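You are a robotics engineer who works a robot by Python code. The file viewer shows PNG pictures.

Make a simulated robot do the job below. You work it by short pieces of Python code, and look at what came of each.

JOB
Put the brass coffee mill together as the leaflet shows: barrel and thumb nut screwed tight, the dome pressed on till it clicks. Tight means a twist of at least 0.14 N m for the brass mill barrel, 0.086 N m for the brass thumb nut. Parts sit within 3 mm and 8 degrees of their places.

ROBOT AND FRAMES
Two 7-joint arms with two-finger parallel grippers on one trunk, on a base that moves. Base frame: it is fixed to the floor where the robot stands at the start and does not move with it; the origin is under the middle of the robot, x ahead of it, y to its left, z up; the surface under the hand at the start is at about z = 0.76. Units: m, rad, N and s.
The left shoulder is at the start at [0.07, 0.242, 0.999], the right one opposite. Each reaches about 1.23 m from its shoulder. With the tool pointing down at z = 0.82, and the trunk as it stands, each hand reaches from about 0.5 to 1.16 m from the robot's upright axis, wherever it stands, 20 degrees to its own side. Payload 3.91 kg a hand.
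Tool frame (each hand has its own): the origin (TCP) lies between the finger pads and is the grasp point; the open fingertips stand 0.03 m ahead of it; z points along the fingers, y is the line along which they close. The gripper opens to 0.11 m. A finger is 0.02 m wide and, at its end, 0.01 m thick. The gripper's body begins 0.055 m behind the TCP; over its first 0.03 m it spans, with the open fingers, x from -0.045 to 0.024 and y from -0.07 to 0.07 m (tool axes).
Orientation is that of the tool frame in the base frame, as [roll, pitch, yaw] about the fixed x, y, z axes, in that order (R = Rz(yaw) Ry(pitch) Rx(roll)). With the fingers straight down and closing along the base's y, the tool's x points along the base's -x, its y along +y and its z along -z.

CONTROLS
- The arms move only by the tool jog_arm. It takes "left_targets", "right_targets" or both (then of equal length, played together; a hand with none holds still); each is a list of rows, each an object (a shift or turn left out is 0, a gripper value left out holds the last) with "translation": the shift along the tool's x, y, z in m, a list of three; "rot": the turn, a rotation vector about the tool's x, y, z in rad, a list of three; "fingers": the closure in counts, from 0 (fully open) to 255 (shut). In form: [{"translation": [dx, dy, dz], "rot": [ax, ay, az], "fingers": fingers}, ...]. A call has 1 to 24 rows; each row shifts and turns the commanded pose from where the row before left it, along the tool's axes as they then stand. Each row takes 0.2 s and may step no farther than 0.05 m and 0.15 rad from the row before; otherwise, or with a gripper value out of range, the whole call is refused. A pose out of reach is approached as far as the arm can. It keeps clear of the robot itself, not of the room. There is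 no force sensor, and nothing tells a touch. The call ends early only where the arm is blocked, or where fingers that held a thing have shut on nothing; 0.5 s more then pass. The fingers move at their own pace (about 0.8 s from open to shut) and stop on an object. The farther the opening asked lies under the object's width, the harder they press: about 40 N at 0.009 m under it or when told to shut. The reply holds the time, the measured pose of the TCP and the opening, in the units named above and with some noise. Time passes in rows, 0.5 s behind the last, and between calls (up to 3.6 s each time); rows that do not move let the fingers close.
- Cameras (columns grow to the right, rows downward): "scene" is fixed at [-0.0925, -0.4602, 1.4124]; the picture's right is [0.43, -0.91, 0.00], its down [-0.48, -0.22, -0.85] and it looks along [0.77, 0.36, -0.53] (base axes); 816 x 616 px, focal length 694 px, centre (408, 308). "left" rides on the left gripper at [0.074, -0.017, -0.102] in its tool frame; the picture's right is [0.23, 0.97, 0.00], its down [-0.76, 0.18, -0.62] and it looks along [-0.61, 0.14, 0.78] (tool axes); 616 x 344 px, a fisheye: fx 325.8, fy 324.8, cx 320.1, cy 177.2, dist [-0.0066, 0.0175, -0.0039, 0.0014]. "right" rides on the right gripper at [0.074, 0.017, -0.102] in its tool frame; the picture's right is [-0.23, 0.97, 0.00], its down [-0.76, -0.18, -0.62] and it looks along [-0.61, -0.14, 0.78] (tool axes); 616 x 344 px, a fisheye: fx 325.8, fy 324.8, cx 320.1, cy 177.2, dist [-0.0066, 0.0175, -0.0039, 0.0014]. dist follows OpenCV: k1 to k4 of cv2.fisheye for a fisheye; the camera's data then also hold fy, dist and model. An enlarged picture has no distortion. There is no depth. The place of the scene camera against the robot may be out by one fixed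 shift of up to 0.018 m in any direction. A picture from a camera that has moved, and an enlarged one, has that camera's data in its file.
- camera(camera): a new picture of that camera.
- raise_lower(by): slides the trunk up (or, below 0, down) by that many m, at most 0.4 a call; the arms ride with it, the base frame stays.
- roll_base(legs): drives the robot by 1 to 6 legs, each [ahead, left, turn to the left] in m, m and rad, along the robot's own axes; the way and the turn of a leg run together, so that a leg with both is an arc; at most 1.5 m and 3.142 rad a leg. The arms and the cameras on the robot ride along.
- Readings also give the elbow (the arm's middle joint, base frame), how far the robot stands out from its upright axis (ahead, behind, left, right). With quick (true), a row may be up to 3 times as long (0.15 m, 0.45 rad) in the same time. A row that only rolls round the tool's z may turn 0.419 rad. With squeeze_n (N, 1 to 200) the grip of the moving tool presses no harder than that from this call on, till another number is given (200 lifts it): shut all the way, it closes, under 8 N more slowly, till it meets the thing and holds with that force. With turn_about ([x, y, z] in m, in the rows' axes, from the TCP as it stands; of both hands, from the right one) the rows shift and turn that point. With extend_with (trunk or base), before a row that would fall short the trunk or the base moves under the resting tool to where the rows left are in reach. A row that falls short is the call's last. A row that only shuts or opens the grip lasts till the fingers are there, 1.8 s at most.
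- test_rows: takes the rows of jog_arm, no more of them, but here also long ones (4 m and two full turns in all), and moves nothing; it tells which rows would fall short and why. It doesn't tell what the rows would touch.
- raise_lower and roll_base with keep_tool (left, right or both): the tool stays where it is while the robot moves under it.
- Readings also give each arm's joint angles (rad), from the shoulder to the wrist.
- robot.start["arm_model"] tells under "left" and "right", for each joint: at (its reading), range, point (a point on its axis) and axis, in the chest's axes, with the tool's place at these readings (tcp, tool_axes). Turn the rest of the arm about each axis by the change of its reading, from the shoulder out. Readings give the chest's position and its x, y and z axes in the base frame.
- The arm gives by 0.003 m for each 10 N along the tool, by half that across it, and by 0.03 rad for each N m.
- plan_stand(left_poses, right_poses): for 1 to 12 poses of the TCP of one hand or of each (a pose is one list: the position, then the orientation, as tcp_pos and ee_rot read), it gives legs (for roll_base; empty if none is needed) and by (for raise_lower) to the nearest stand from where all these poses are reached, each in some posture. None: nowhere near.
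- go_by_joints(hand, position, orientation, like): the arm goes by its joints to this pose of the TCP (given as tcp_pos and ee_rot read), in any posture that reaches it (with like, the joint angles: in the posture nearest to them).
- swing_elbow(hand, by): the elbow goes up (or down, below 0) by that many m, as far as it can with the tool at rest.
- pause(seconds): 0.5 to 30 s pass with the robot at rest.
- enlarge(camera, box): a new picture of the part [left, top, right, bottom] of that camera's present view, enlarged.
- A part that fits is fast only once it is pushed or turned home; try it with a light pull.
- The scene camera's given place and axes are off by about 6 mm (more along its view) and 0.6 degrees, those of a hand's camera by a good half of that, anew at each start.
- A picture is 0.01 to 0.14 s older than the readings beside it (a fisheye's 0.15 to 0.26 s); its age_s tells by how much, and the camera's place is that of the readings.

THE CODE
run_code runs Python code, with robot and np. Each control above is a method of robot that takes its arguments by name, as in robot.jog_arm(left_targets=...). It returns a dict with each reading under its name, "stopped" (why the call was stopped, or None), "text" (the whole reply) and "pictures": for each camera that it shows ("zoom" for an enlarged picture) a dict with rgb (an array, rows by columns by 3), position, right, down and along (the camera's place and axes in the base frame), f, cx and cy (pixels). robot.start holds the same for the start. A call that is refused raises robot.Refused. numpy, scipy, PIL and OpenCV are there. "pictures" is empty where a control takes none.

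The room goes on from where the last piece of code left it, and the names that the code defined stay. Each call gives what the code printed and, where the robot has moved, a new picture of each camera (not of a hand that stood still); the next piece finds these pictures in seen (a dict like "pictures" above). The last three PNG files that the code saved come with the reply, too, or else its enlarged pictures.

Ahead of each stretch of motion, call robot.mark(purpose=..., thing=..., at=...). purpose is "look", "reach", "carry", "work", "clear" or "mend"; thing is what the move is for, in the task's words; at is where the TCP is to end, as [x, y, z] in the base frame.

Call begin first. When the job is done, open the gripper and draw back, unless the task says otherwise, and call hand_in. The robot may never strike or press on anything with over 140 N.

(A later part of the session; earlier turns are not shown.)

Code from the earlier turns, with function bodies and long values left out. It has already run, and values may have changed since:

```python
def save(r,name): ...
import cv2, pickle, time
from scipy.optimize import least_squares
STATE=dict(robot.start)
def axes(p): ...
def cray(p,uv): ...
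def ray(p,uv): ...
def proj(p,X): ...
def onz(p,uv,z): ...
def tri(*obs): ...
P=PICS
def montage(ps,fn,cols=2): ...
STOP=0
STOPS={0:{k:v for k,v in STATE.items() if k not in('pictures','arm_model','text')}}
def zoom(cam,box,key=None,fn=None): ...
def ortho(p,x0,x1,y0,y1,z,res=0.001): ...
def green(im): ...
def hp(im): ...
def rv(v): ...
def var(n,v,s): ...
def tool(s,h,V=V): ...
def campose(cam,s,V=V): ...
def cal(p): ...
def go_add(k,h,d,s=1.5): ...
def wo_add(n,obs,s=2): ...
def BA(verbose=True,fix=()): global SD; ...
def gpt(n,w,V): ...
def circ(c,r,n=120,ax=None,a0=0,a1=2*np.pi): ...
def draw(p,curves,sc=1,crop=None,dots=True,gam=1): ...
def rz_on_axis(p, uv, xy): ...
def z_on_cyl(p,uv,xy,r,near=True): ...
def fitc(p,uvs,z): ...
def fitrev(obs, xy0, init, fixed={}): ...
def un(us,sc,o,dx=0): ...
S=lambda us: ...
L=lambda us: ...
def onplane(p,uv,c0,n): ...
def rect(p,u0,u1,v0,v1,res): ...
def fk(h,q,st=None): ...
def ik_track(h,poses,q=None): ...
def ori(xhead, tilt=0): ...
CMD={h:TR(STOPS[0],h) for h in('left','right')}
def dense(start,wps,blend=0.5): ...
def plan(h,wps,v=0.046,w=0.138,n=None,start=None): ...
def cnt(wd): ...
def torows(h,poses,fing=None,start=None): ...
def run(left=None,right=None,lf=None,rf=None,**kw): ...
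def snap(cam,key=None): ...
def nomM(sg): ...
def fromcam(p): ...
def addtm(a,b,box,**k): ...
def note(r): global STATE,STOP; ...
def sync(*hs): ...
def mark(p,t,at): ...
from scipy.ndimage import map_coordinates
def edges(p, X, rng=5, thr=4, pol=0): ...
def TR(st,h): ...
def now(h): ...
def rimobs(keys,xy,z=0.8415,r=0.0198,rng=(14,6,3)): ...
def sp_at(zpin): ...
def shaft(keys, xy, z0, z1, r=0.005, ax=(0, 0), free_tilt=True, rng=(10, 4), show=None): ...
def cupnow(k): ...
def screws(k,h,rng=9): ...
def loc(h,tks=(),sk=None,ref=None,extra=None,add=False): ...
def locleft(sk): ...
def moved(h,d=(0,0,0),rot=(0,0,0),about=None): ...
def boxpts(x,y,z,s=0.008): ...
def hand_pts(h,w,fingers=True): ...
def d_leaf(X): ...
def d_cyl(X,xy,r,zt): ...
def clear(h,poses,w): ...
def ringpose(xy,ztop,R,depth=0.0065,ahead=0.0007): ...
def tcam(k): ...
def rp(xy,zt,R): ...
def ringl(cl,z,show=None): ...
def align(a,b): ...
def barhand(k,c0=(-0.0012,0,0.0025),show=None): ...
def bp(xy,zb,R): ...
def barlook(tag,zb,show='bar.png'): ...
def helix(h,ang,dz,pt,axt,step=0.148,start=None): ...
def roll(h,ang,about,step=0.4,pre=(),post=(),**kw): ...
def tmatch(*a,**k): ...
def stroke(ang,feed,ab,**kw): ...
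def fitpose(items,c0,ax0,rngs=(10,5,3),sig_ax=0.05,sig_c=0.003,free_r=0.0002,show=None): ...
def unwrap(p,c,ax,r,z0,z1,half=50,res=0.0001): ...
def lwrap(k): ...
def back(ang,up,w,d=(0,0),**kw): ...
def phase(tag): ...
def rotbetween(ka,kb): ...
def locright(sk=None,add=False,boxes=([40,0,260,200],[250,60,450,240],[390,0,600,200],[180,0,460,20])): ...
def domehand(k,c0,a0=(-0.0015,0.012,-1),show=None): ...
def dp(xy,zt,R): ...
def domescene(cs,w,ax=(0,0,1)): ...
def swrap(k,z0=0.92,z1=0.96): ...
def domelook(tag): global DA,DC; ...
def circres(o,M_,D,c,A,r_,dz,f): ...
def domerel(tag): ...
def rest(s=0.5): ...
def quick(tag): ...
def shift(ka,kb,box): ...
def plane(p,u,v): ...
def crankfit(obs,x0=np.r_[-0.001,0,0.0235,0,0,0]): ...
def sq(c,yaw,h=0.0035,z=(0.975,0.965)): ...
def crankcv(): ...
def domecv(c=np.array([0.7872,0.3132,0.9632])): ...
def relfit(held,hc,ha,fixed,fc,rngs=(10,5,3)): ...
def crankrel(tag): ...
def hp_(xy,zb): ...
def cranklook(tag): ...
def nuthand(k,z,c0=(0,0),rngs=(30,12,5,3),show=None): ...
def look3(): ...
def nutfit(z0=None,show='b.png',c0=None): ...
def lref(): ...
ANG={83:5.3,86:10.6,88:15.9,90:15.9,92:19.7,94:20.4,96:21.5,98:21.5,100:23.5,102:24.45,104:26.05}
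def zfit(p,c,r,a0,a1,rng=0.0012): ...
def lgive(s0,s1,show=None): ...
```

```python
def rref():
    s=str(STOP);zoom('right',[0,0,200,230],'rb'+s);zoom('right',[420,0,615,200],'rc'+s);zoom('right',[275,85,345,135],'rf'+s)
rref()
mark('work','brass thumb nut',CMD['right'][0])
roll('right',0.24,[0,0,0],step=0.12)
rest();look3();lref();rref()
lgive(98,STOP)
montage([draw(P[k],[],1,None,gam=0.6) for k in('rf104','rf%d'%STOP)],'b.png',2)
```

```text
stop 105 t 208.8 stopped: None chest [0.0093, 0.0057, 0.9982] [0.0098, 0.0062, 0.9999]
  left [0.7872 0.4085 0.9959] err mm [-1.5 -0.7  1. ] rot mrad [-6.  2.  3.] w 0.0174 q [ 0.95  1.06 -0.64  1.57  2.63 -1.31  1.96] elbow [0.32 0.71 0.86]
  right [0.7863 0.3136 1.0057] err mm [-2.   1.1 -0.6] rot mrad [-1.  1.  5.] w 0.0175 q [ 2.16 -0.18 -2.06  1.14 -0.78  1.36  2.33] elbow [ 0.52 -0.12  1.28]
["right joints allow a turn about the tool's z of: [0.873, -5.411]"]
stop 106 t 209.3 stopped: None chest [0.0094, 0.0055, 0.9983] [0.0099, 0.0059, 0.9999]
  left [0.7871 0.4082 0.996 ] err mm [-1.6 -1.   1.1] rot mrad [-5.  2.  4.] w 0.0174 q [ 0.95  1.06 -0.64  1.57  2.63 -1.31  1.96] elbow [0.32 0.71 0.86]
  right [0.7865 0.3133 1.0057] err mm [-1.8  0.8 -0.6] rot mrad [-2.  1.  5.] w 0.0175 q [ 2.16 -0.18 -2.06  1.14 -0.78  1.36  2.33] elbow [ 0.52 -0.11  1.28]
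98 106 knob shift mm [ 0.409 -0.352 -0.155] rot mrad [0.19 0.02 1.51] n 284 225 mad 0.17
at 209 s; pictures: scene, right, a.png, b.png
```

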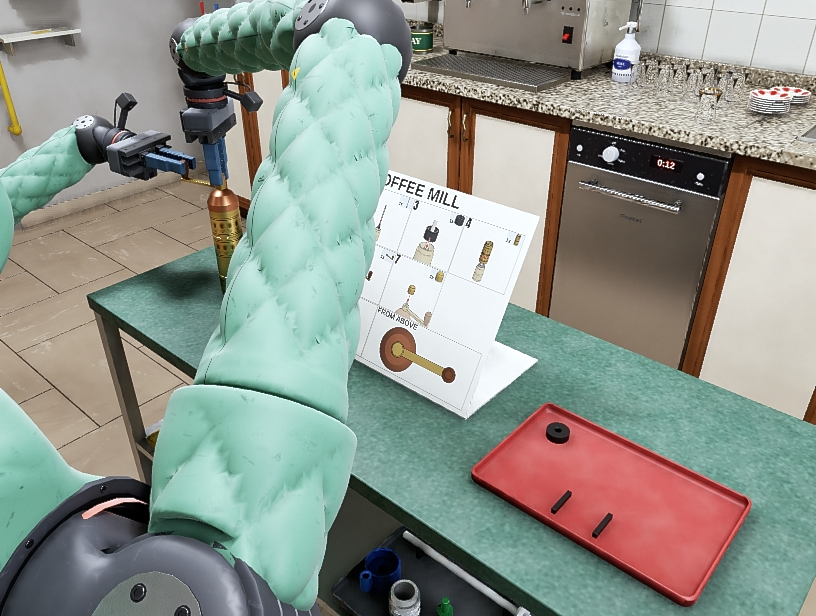

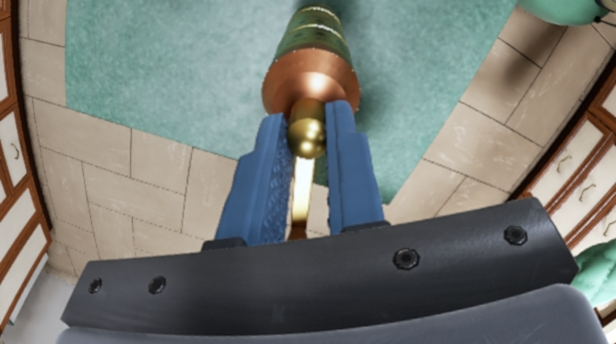

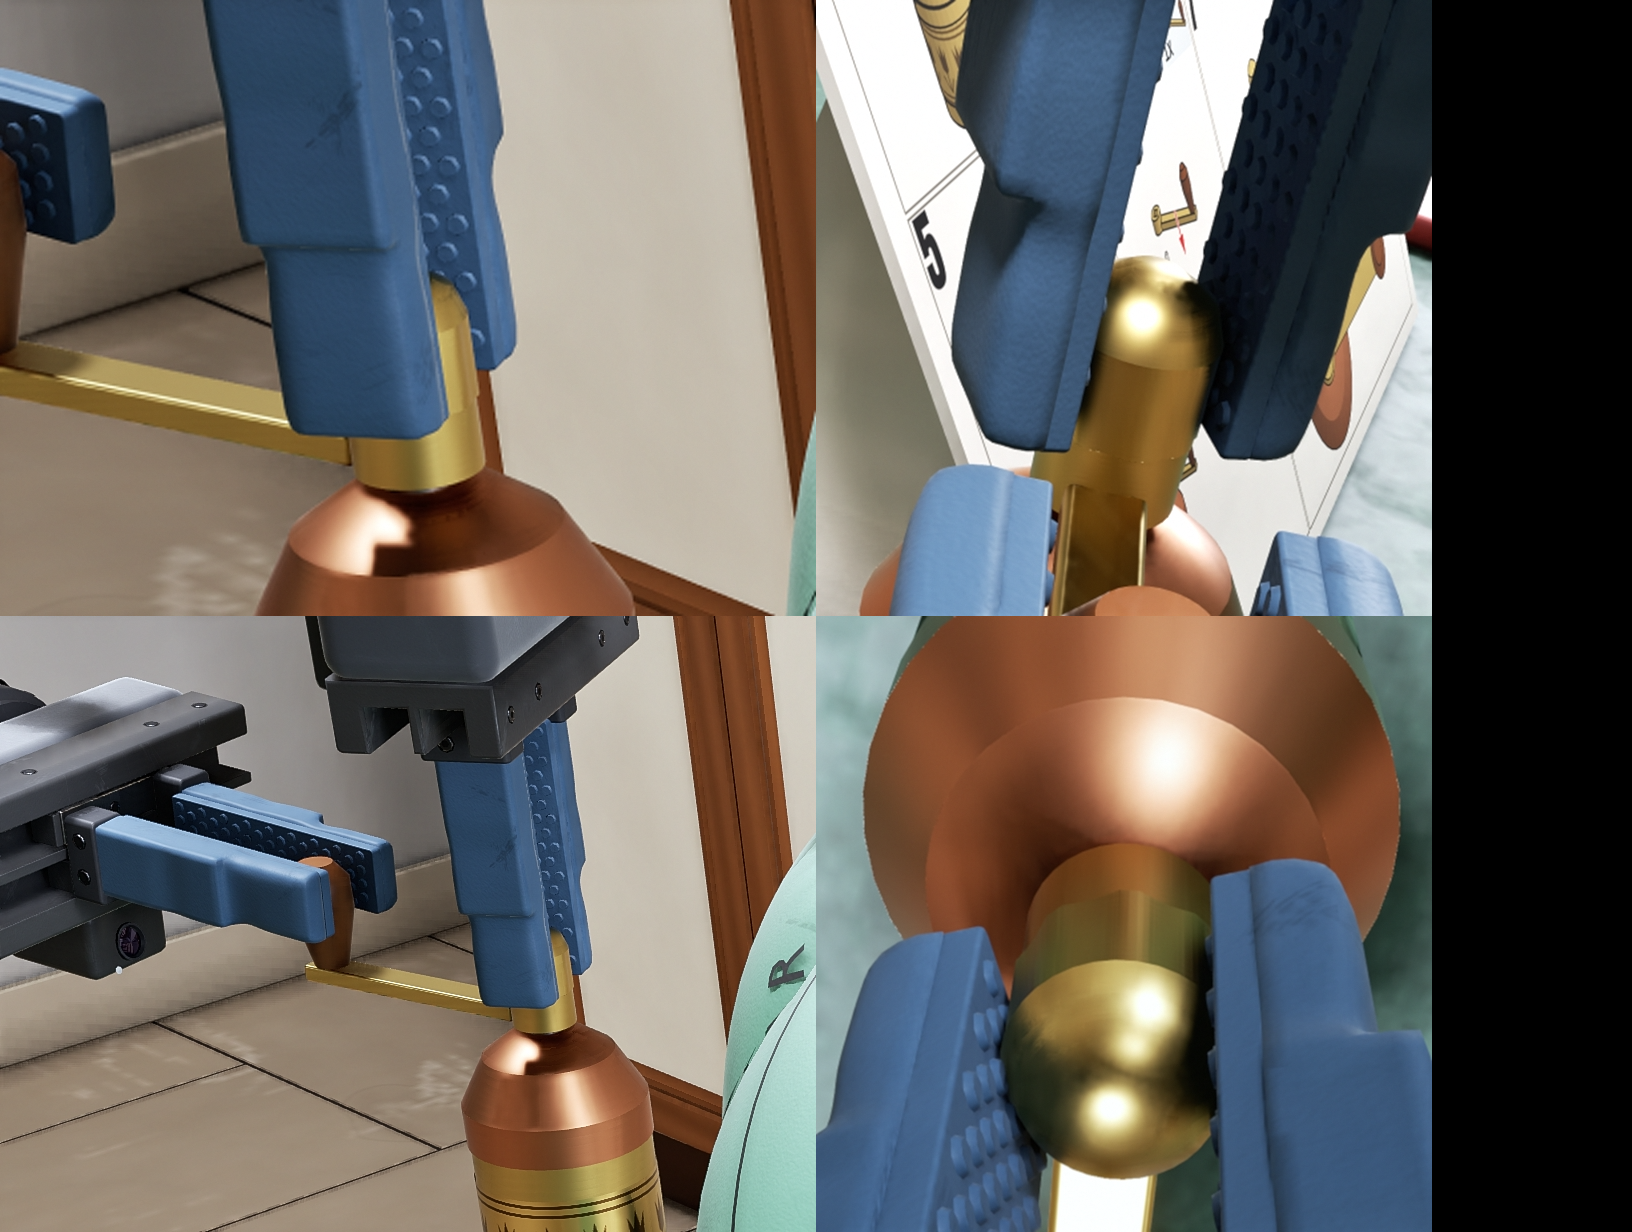

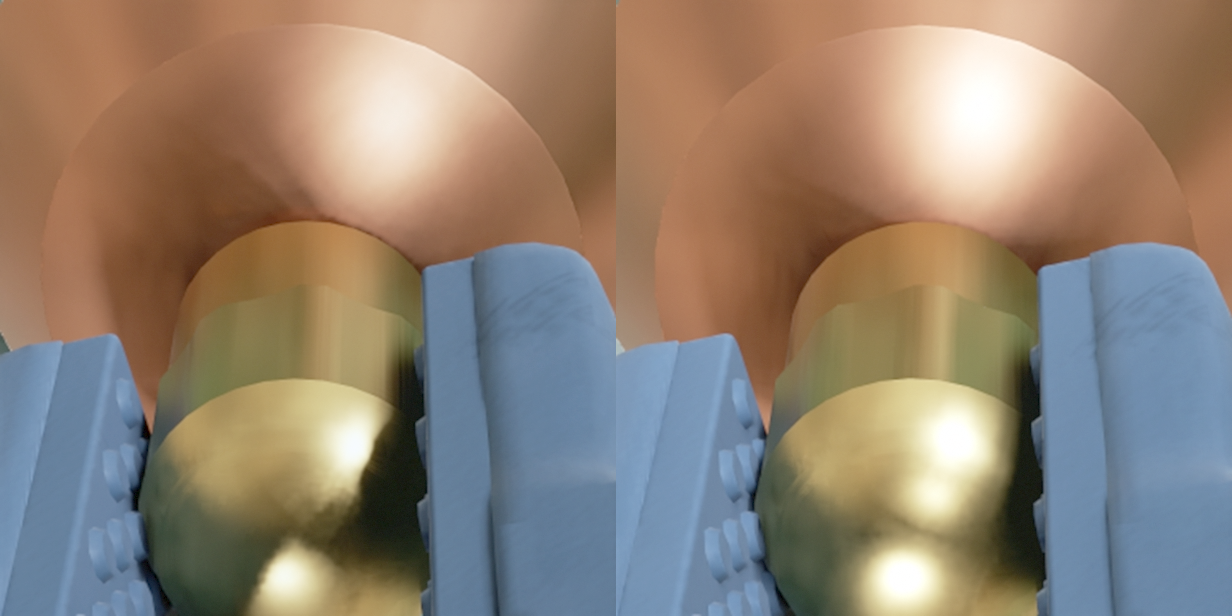

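```python
mark('work','brass thumb nut',CMD['right'][0])
roll('right',0.24,[0,0,0],step=0.12)
rest();look3();lref();rref()
lgive(98,STOP)
montage([draw(P[k],[],1,None,gam=0.6) for k in('rf106','rf%d'%STOP)],'b.png',2)
```

```text
stop 107 t 210.3 stopped: None chest [0.0093, 0.0055, 0.9983] [0.0098, 0.0059, 0.9999]
  left [0.7873 0.409  0.9962] err mm [-1.4 -0.2  1.3] rot mrad [-6.  2.  3.] w 0.0174 q [ 0.95  1.06 -0.64  1.57  2.63 -1.31  1.96] elbow [0.32 0.7  0.85]
  right [0.7863 0.3122 1.0063] err mm [-2.1 -0.3 -0. ] rot mrad [1. 1. 5.] w 0.0182 q [ 2.18 -0.18 -2.09  1.14 -0.74  1.34  2.55] elbow [ 0.51 -0.11  1.28]
["right joints allow a turn about the tool's z of: [0.524, -5.585]"]
stop 108 t 210.8 stopped: None chest [0.0093, 0.0055, 0.9983] [0.0098, 0.0059, 0.9999]
  left [0.7873 0.409  0.9962] err mm [-1.4 -0.2  1.3] rot mrad [-5.  2.  6.] w 0.0174 q [ 0.95  1.06 -0.64  1.57  2.63 -1.31  1.96] elbow [0.32 0.7  0.85]
  right [0.7863 0.3122 1.0062] err mm [-2.1 -0.3 -0.1] rot mrad [1. 0. 5.] w 0.0182 q [ 2.18 -0.18 -2.09  1.14 -0.74  1.34  2.55] elbow [ 0.51 -0.11  1.28]
98 108 knob shift mm [0.401 0.698 0.063] rot mrad [ 0.21 -0.32  2.51] n 284 225 mad 0.25
at 211 s; pictures: scene, right, a.png, b.png
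```

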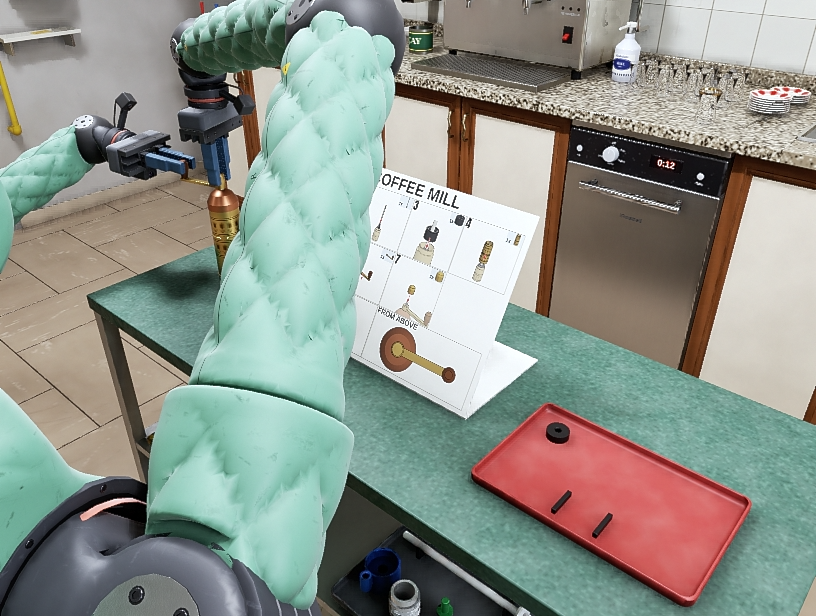

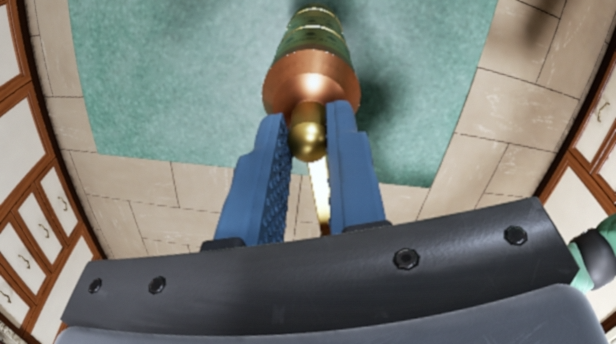

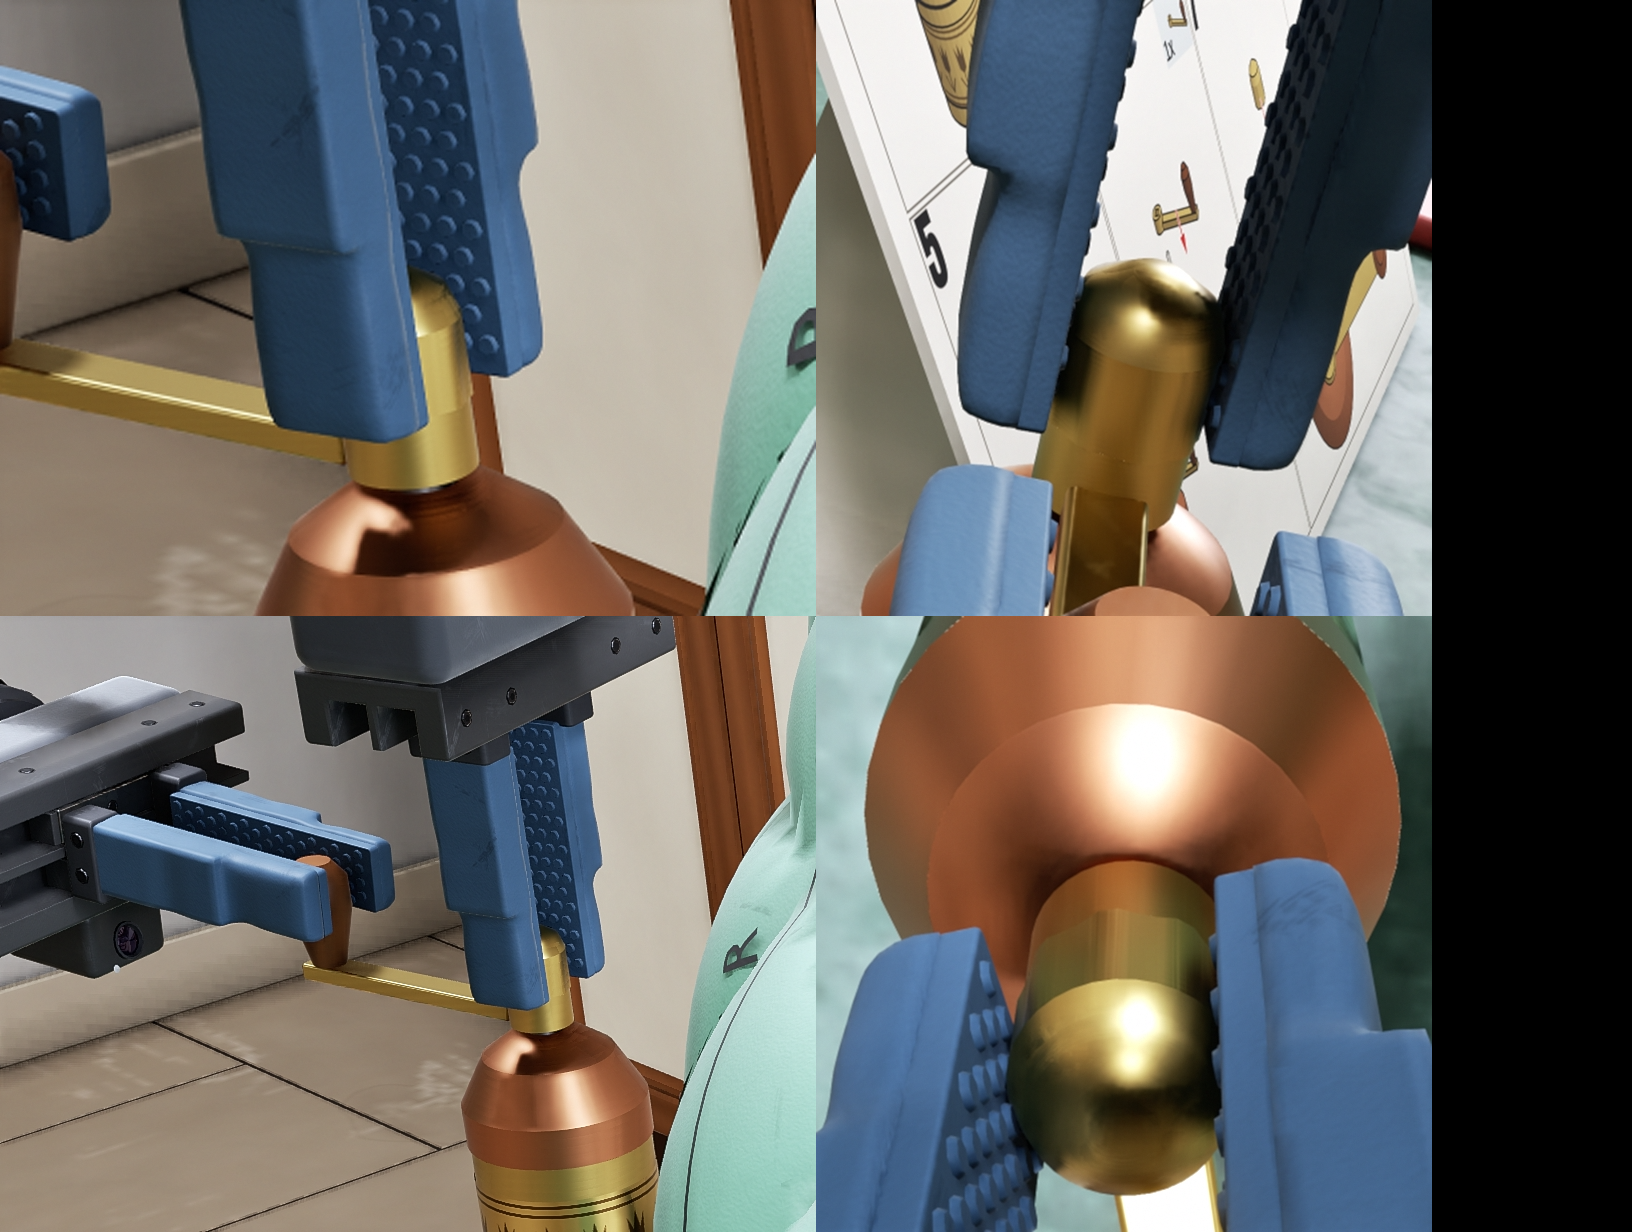

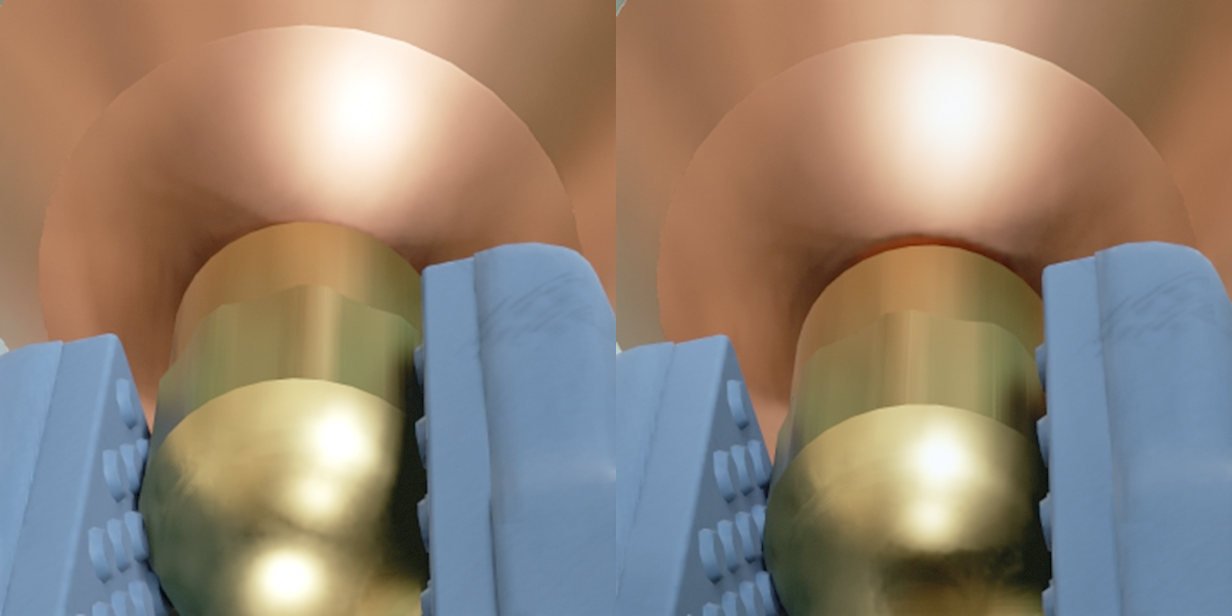

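```python
mark('clear','brass thumb nut',CMD['right'][0])
r=robot.jog_arm(right_targets=[{'fingers':cnt(0.045)}]);note(r)
rest();look3();lref();rref()
lgive(98,STOP)
print(rotbetween('rb108','rb%d'%STOP),rotbetween('rc108','rc%d'%STOP))
montage([P['rb%d'%STOP],P['rc%d'%STOP]],'b.png')
```

```text
stop 109 t 211.5 stopped: None chest [0.0092, 0.0055, 0.9983] [0.0097, 0.0059, 0.9999]
  left [0.7869 0.4085 0.9963] err mm [-1.8 -0.7  1.4] rot mrad [-5.  1.  3.] w 0.0174 q [ 0.95  1.06 -0.64  1.57  2.63 -1.31  1.96] elbow [0.32 0.7  0.86]
  right [0.787  0.3127 1.0062] err mm [-1.3  0.2 -0.1] rot mrad [-0.  3.  4.] w 0.0451 q [ 2.18 -0.18 -2.09  1.13 -0.74  1.35  2.55] elbow [ 0.51 -0.11  1.29]
stop 110 t 212.0 stopped: None chest [0.0092, 0.0055, 0.9983] [0.0097, 0.0059, 0.9999]
  left [0.7869 0.4085 0.9963] err mm [-1.8 -0.7  1.4] rot mrad [-5.  2.  2.] w 0.0174 q [ 0.95  1.06 -0.64  1.57  2.63 -1.31  1.96] elbow [0.32 0.7  0.86]
  right [0.7869 0.3128 1.0062] err mm [-1.4  0.3 -0.1] rot mrad [-0.  3.  4.] w 0.0451 q [ 2.18 -0.18 -2.09  1.13 -0.74  1.35  2.55] elbow [ 0.51 -0.11  1.29]
98 110 knob shift mm [0.    0.166 0.111] rot mrad [-0.33 -0.75  0.36] n 284 226 mad 0.21
(np.float64(-0.6193778979252107), array([-1.0357, -0.1864])) (np.float64(-0.11071277677920932), array([-0.323 ,  0.1853]))
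at 212 s; pictures: scene, right, a.png, b.png
```

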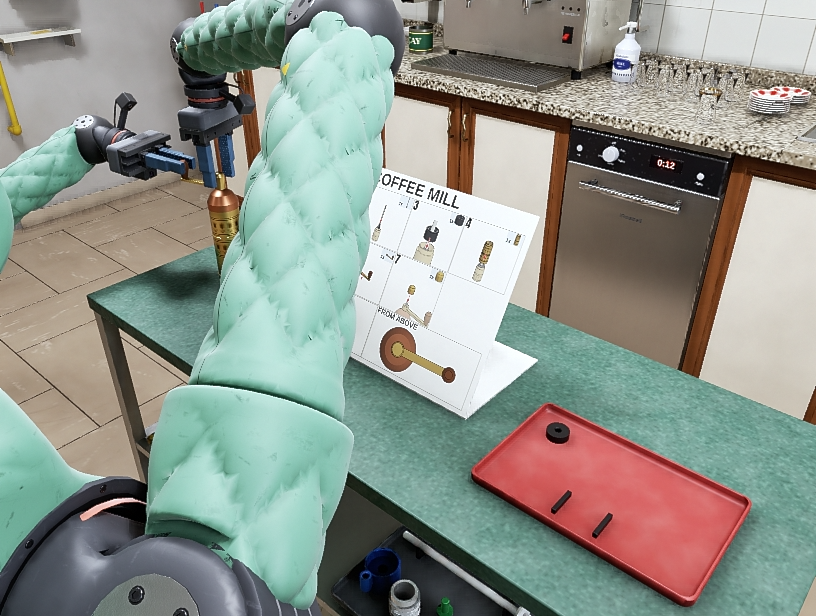

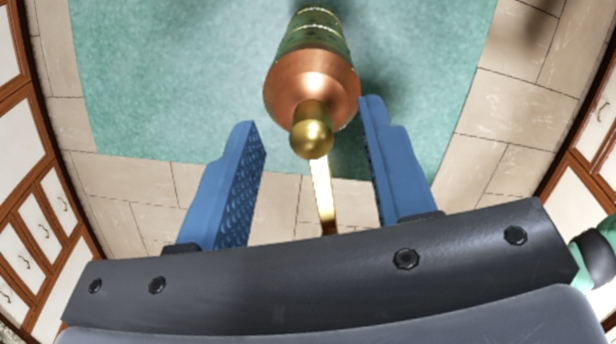

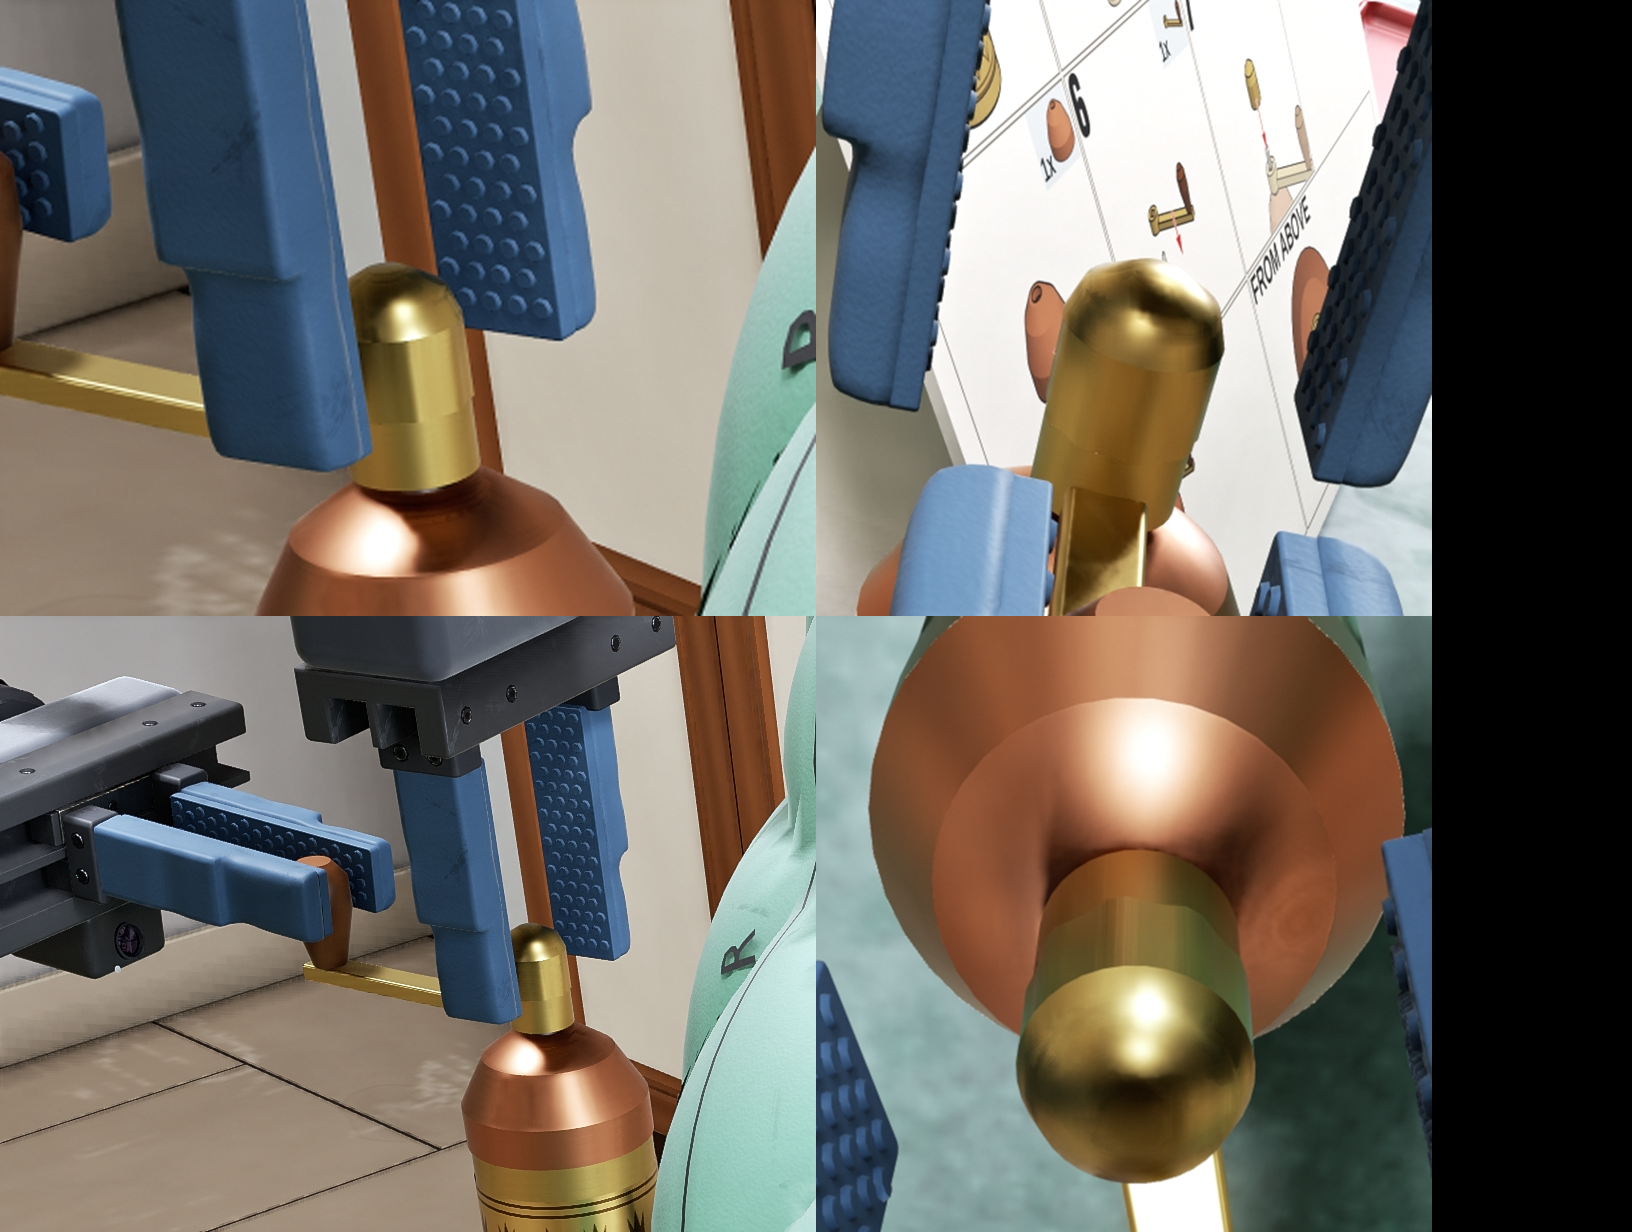

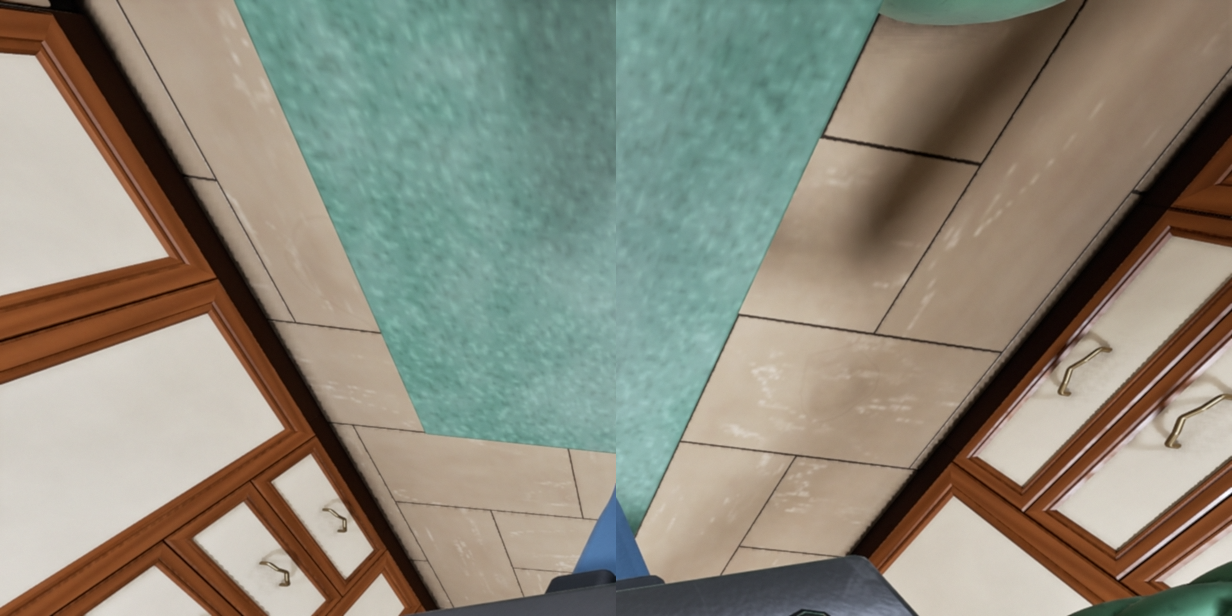

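```python
def give(pres,s0,s1,K):
    D0=[];D1=[];Z=[]
    for pre in pres:
        a,b=P[pre+str(s0)],P[pre+str(s1)];ca=cal(a);M=axes(ca)
        ga,gb=[cv2.cvtColor(x['rgb'],cv2.COLOR_RGB2GRAY).astype(np.float32) for x in(a,b)]
        def nrm(g): l=np.log(g+8);h=cv2.GaussianBlur(l,(0,0),1.2)-cv2.GaussianBlur(l,(0,0),7);return np.clip(128+110*np.tanh(h*6),0,255).astype(np.uint8)
        ga,gb=nrm(ga),nrm(gb)
        mask=np.full(ga.shape,255,np.uint8)
        for x in(a,b):
            r_=cv2.GaussianBlur(x['rgb'],(0,0),2).astype(int);blue=(r_[...,2]>r_[...,1]+2)&(r_[...,2]>r_[...,0]+2)
            mask[cv2.dilate(blue.astype(np.uint8),np.ones((61,61),np.uint8))>0]=0
        mask[:20]=0;mask[-70:]=0;mask[:,:20]=0;mask[:,-20:]=0
        p0=cv2.goodFeaturesToTrack(ga,700,0.004,12,mask=mask,blockSize=15);p1,st,er=cv2.calcOpticalFlowPyrLK(ga,gb,p0,None,winSize=(31,31),maxLevel=2,criteria=(3,50,0.001))
        ok=st.ravel()>0;p0=p0[ok,0];p1=p1[ok,0]
        da=cray(a,p0)@M.T;db=cray(b,p1)@M.T;da/=np.linalg.norm(da,axis=1)[:,None];db/=np.linalg.norm(db,axis=1)[:,None]
        sm=cv2.GaussianBlur(a['rgb'],(0,0),3).astype(int);green=((sm[...,1]>sm[...,0]+15)).astype(np.uint8)
        gin=cv2.erode(green,np.ones((31,31),np.uint8));gout=cv2.dilate(green,np.ones((35,35),np.uint8))
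        for u,x,y in zip(p0,da,db):
            i,j=int(u[1]),int(u[0])
            if gin[i,j]: z=(0.76-ca['position'][2])/x[2]
            elif not gout[i,j]: z=min(1.8,-ca['position'][2]/min(x[2],-0.01))
            else: continue
            D0.append(x);D1.append(y);Z.append(z)
    D0,D1,Z=map(np.array,(D0,D1,Z));o=ca['position'];X=o+D0*Z[:,None];K=np.array(K)
    def f(x):
        Y=(X-K-x[:3])@rv(x[3:])+K-o;Y/=np.linalg.norm(Y,axis=1)[:,None];return ((Y-D1)/1e-4).ravel()
    s=least_squares(f,np.zeros(6),x_scale=1e-4,loss='soft_l1',f_scale=1);s=least_squares(f,s.x,x_scale=1e-4,loss='cauchy',f_scale=1)
    print(s0,s1,'shift mm',(s.x[:3]*1e3).round(3),'rot mrad',(s.x[3:]*1e3).round(2),'n',(Z<1).sum(),(Z>=1).sum(),'mad',np.median(np.abs(s.fun)).round(2))
    return s.x
give(('rb','rc'),108,110,[0.7872,0.313,0.982])
give(('rb','rc'),108,110,[0.7872,0.313,1.006])
lgive(110,108)
for s in (98,100,102,104,106,108,110):
    S=STOPS[s];print(s,S['right_joint angles'],S['right_ee_rot'],S['left_joint angles'],S['left_ee_rot'])
print(STOPS[108]['right_cp'],STOPS[110]['right_cp'])
```

```text
108 110 shift mm [0.44  0.188 0.505] rot mrad [-0.8   1.04 -0.42] n 440 420 mad 0.39
108 110 shift mm [0.465 0.207 0.505] rot mrad [-0.8   1.04 -0.42] n 440 420 mad 0.39
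110 108 knob shift mm [ 0.392  0.521 -0.042] rot mrad [0.58 0.4  2.17] n 281 234 mad 0.22
98 [1.854, -0.099, -1.562, 1.131, -1.311, 1.665, -2.292] [3.14, -0.003, -2.746] [0.949, 1.059, -0.635, 1.571, 2.632, -1.307, 1.965] [3.116, -1.489, -1.543]
100 [1.948, -0.106, -1.712, 1.131, -1.162, 1.567, -0.328] [-3.14, 0.004, 1.539] [0.948, 1.061, -0.635, 1.571, 2.632, -1.309, 1.963] [3.116, -1.489, -1.543]
102 [2.007, -0.115, -1.806, 1.134, -1.061, 1.506, 0.593] [-3.141, 0.004, 0.589] [0.948, 1.059, -0.635, 1.571, 2.632, -1.307, 1.963] [3.112, -1.488, -1.54]
104 [2.133, -0.157, -2.007, 1.136, -0.838, 1.388, 2.112] [3.14, 0.004, -1.009] [0.949, 1.059, -0.635, 1.573, 2.632, -1.306, 1.965] [3.116, -1.489, -1.541]
106 [2.164, -0.175, -2.059, 1.136, -0.782, 1.363, 2.327] [3.14, -0.002, -1.25] [0.949, 1.059, -0.635, 1.571, 2.632, -1.306, 1.965] [3.117, -1.489, -1.541]
108 [2.185, -0.183, -2.094, 1.138, -0.74, 1.344, 2.546] [3.141, 0.0, -1.491] [0.949, 1.059, -0.635, 1.571, 2.632, -1.306, 1.965] [3.12, -1.488, -1.542]
110 [2.183, -0.185, -2.094, 1.134, -0.74, 1.347, 2.546] [3.139, 0.0, -1.491] [0.949, 1.059, -0.635, 1.571, 2.632, -1.307, 1.965] [3.122, -1.489, -1.549]
(array([0.7858, 0.3121, 1.0067]), array([[ 0.0809, -0.9967, -0.0003],
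       [-0.9967, -0.0809,  0.0015],
       [-0.0015,  0.0002, -1.    ]])) (array([0.7867, 0.313 , 1.006 ]), array([[ 0.0804, -0.9968, -0.0035],
       [-0.9968, -0.0804, -0.0005],
       [ 0.0002,  0.0035, -1.    ]]))
at 212 s; pictures: none, as the robot has not moved
```

```python
for a,b in((104,110),(106,110),(108,110)):
    print(a,b,'rb body',shift('rb%d'%a,'rb%d'%b,[440,585,520,615]).round(2),'rc body screw',shift('rc%d'%a,'rc%d'%b,[150,585,270,615]).round(2))
print('finger 100->106',shift('rn100','rn106',[400,230,600,600]).round(2),shift('rn100','rn106',[20,320,170,600]).round(2))
for nm,bx in(('near end',[290,50,330,130]),('screw1',[452,86,482,116]),('screw2',[497,62,527,92]),('screw3',[600,14,630,44]),('screw4',[642,0,680,40])):
    print(nm,shift('sk108','sk110',bx).round(2))
print([(s,STOPS[s]['right_width']) for s in range(60,111) if s in STOPS])
print(STATE['text'])
```

```text
104 110 rb body [15.36 -2.34] rc body screw [-1.07  1.63]
106 110 rb body [ 2.01 -0.27] rc body screw [-0.44  0.59]
108 110 rb body [-0.48  0.16] rc body screw [-0.03 -0.02]
finger 100->106 [ -8.28 -54.36] [ 1.08 -3.87]
near end [-0.08 -2.97]
screw1 [-0.19 -2.97]
screw2 [-0.45 -2.13]
screw3 [-0.23 -2.29]
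screw4 [-0.21 -2.2 ]
[(60, 0.0158), (61, 0.0158), (62, 0.0336), (63, 0.0336), (64, 0.0336), (65, 0.0278), (66, 0.0278), (67, 0.0178), (68, 0.0177), (69, 0.0177), (70, 0.0177), (71, 0.0177), (72, 0.0177), (73, 0.0177), (74, 0.0177), (75, 0.0177), (76, 0.0177), (77, 0.0177), (78, 0.0177), (79, 0.0177), (80, 0.0175), (81, 0.0175), (82, 0.0285), (83, 0.0285), (84, 0.0175), (85, 0.0284), (86, 0.0284), (87, 0.0181), (88, 0.0181), (89, 0.0293), (90, 0.0293), (91, 0.0181), (92, 0.0181), (93, 0.0181), (94, 0.0181), (95, 0.0181), (96, 0.0181), (97, 0.0291), (98, 0.0291), (99, 0.0175), (100, 0.0175), (101, 0.0175), (102, 0.0175), (103, 0.0175), (104, 0.0175), (105, 0.0175), (106, 0.0175), (107, 0.0182), (108, 0.0182), (109, 0.0451), (110, 0.0451)]
time_s: 212.0
left_tcp_pos: [0.7868, 0.4081, 0.9967]
left_ee_rot: [3.122, -1.489, -1.549]
left_width: 0.0174
left_joint angles: [0.949, 1.059, -0.635, 1.571, 2.632, -1.307, 1.965]
left_elbow: [0.3156, 0.7026, 0.8587]
right_tcp_pos: [0.7871, 0.3125, 1.0063]
right_ee_rot: [3.139, 0.0, -1.491]
right_width: 0.0451
right_joint angles: [2.183, -0.185, -2.094, 1.134, -0.74, 1.347, 2.546]
right_elbow: [0.5094, -0.1129, 1.2866]
trunk travel left (down, up): [-0.444, 0.496]
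robot x, y, heading: [-0.0007, -0.0022, 0.0]
stands out: [0.848, 0.27, 0.799, 0.317]
chest position: [0.0092, 0.0055, 0.9983]
chest axes: [[1.0, -0.0001, -0.0097], [0.0, 1.0, -0.0059], [0.0097, 0.0059, 0.9999]]
at 212 s; pictures: none, as the robot has not moved
```

```python
print(robot.test_rows(right_targets=[{'rot':[0,0,0.12]}]*3)['text'])
mark('work','brass thumb nut',CMD['right'][0])
roll('right',0.33,[0,0,0],step=0.12,pre=[{'fingers':255}],squeeze_n=36)
rest();look3();lref();rref()
lgive(110,STOP)
montage([draw(P[k],[],1,None,gam=0.6) for k in('rf110','rf%d'%STOP)],'b.png',2)
```

```text
every row is in reach
stop 111 t 214.1 stopped: None chest [0.0091, 0.0055, 0.9982] [0.0096, 0.0059, 0.9999]
  left [0.7872 0.4087 0.9961] err mm [-1.5 -0.5  1.2] rot mrad [-5.  2.  3.] w 0.0174 q [ 0.95  1.06 -0.64  1.57  2.63 -1.31  1.96] elbow [0.32 0.7  0.86]
  right [0.7861 0.3123 1.0064] err mm [-2.2 -0.2  0.1] rot mrad [-3.  0.  4.] w 0.0178 q [ 2.22 -0.2  -2.14  1.14 -0.68  1.32  2.85] elbow [ 0.5 -0.1  1.3]
["right joints allow a turn about the tool's z of: [0.175, -5.934]"]
stop 112 t 214.6 stopped: None chest [0.0092, 0.0055, 0.9983] [0.0097, 0.0059, 0.9999]
  left [0.7871 0.4088 0.9961] err mm [-1.6 -0.4  1.2] rot mrad [-4.  2.  4.] w 0.0174 q [ 0.95  1.06 -0.64  1.57  2.63 -1.31  1.96] elbow [0.32 0.7  0.86]
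  right [0.7863 0.3123 1.0064] err mm [-2.  -0.1  0.2] rot mrad [-3.  1.  4.] w 0.0178 q [ 2.22 -0.2  -2.14  1.13 -0.68  1.32  2.85] elbow [ 0.5 -0.1  1.3]
110 112 knob shift mm [ 0.395  0.263 -0.171] rot mrad [0.19 0.55 1.47] n 281 233 mad 0.22
at 215 s; pictures: scene, right, a.png, b.png
```

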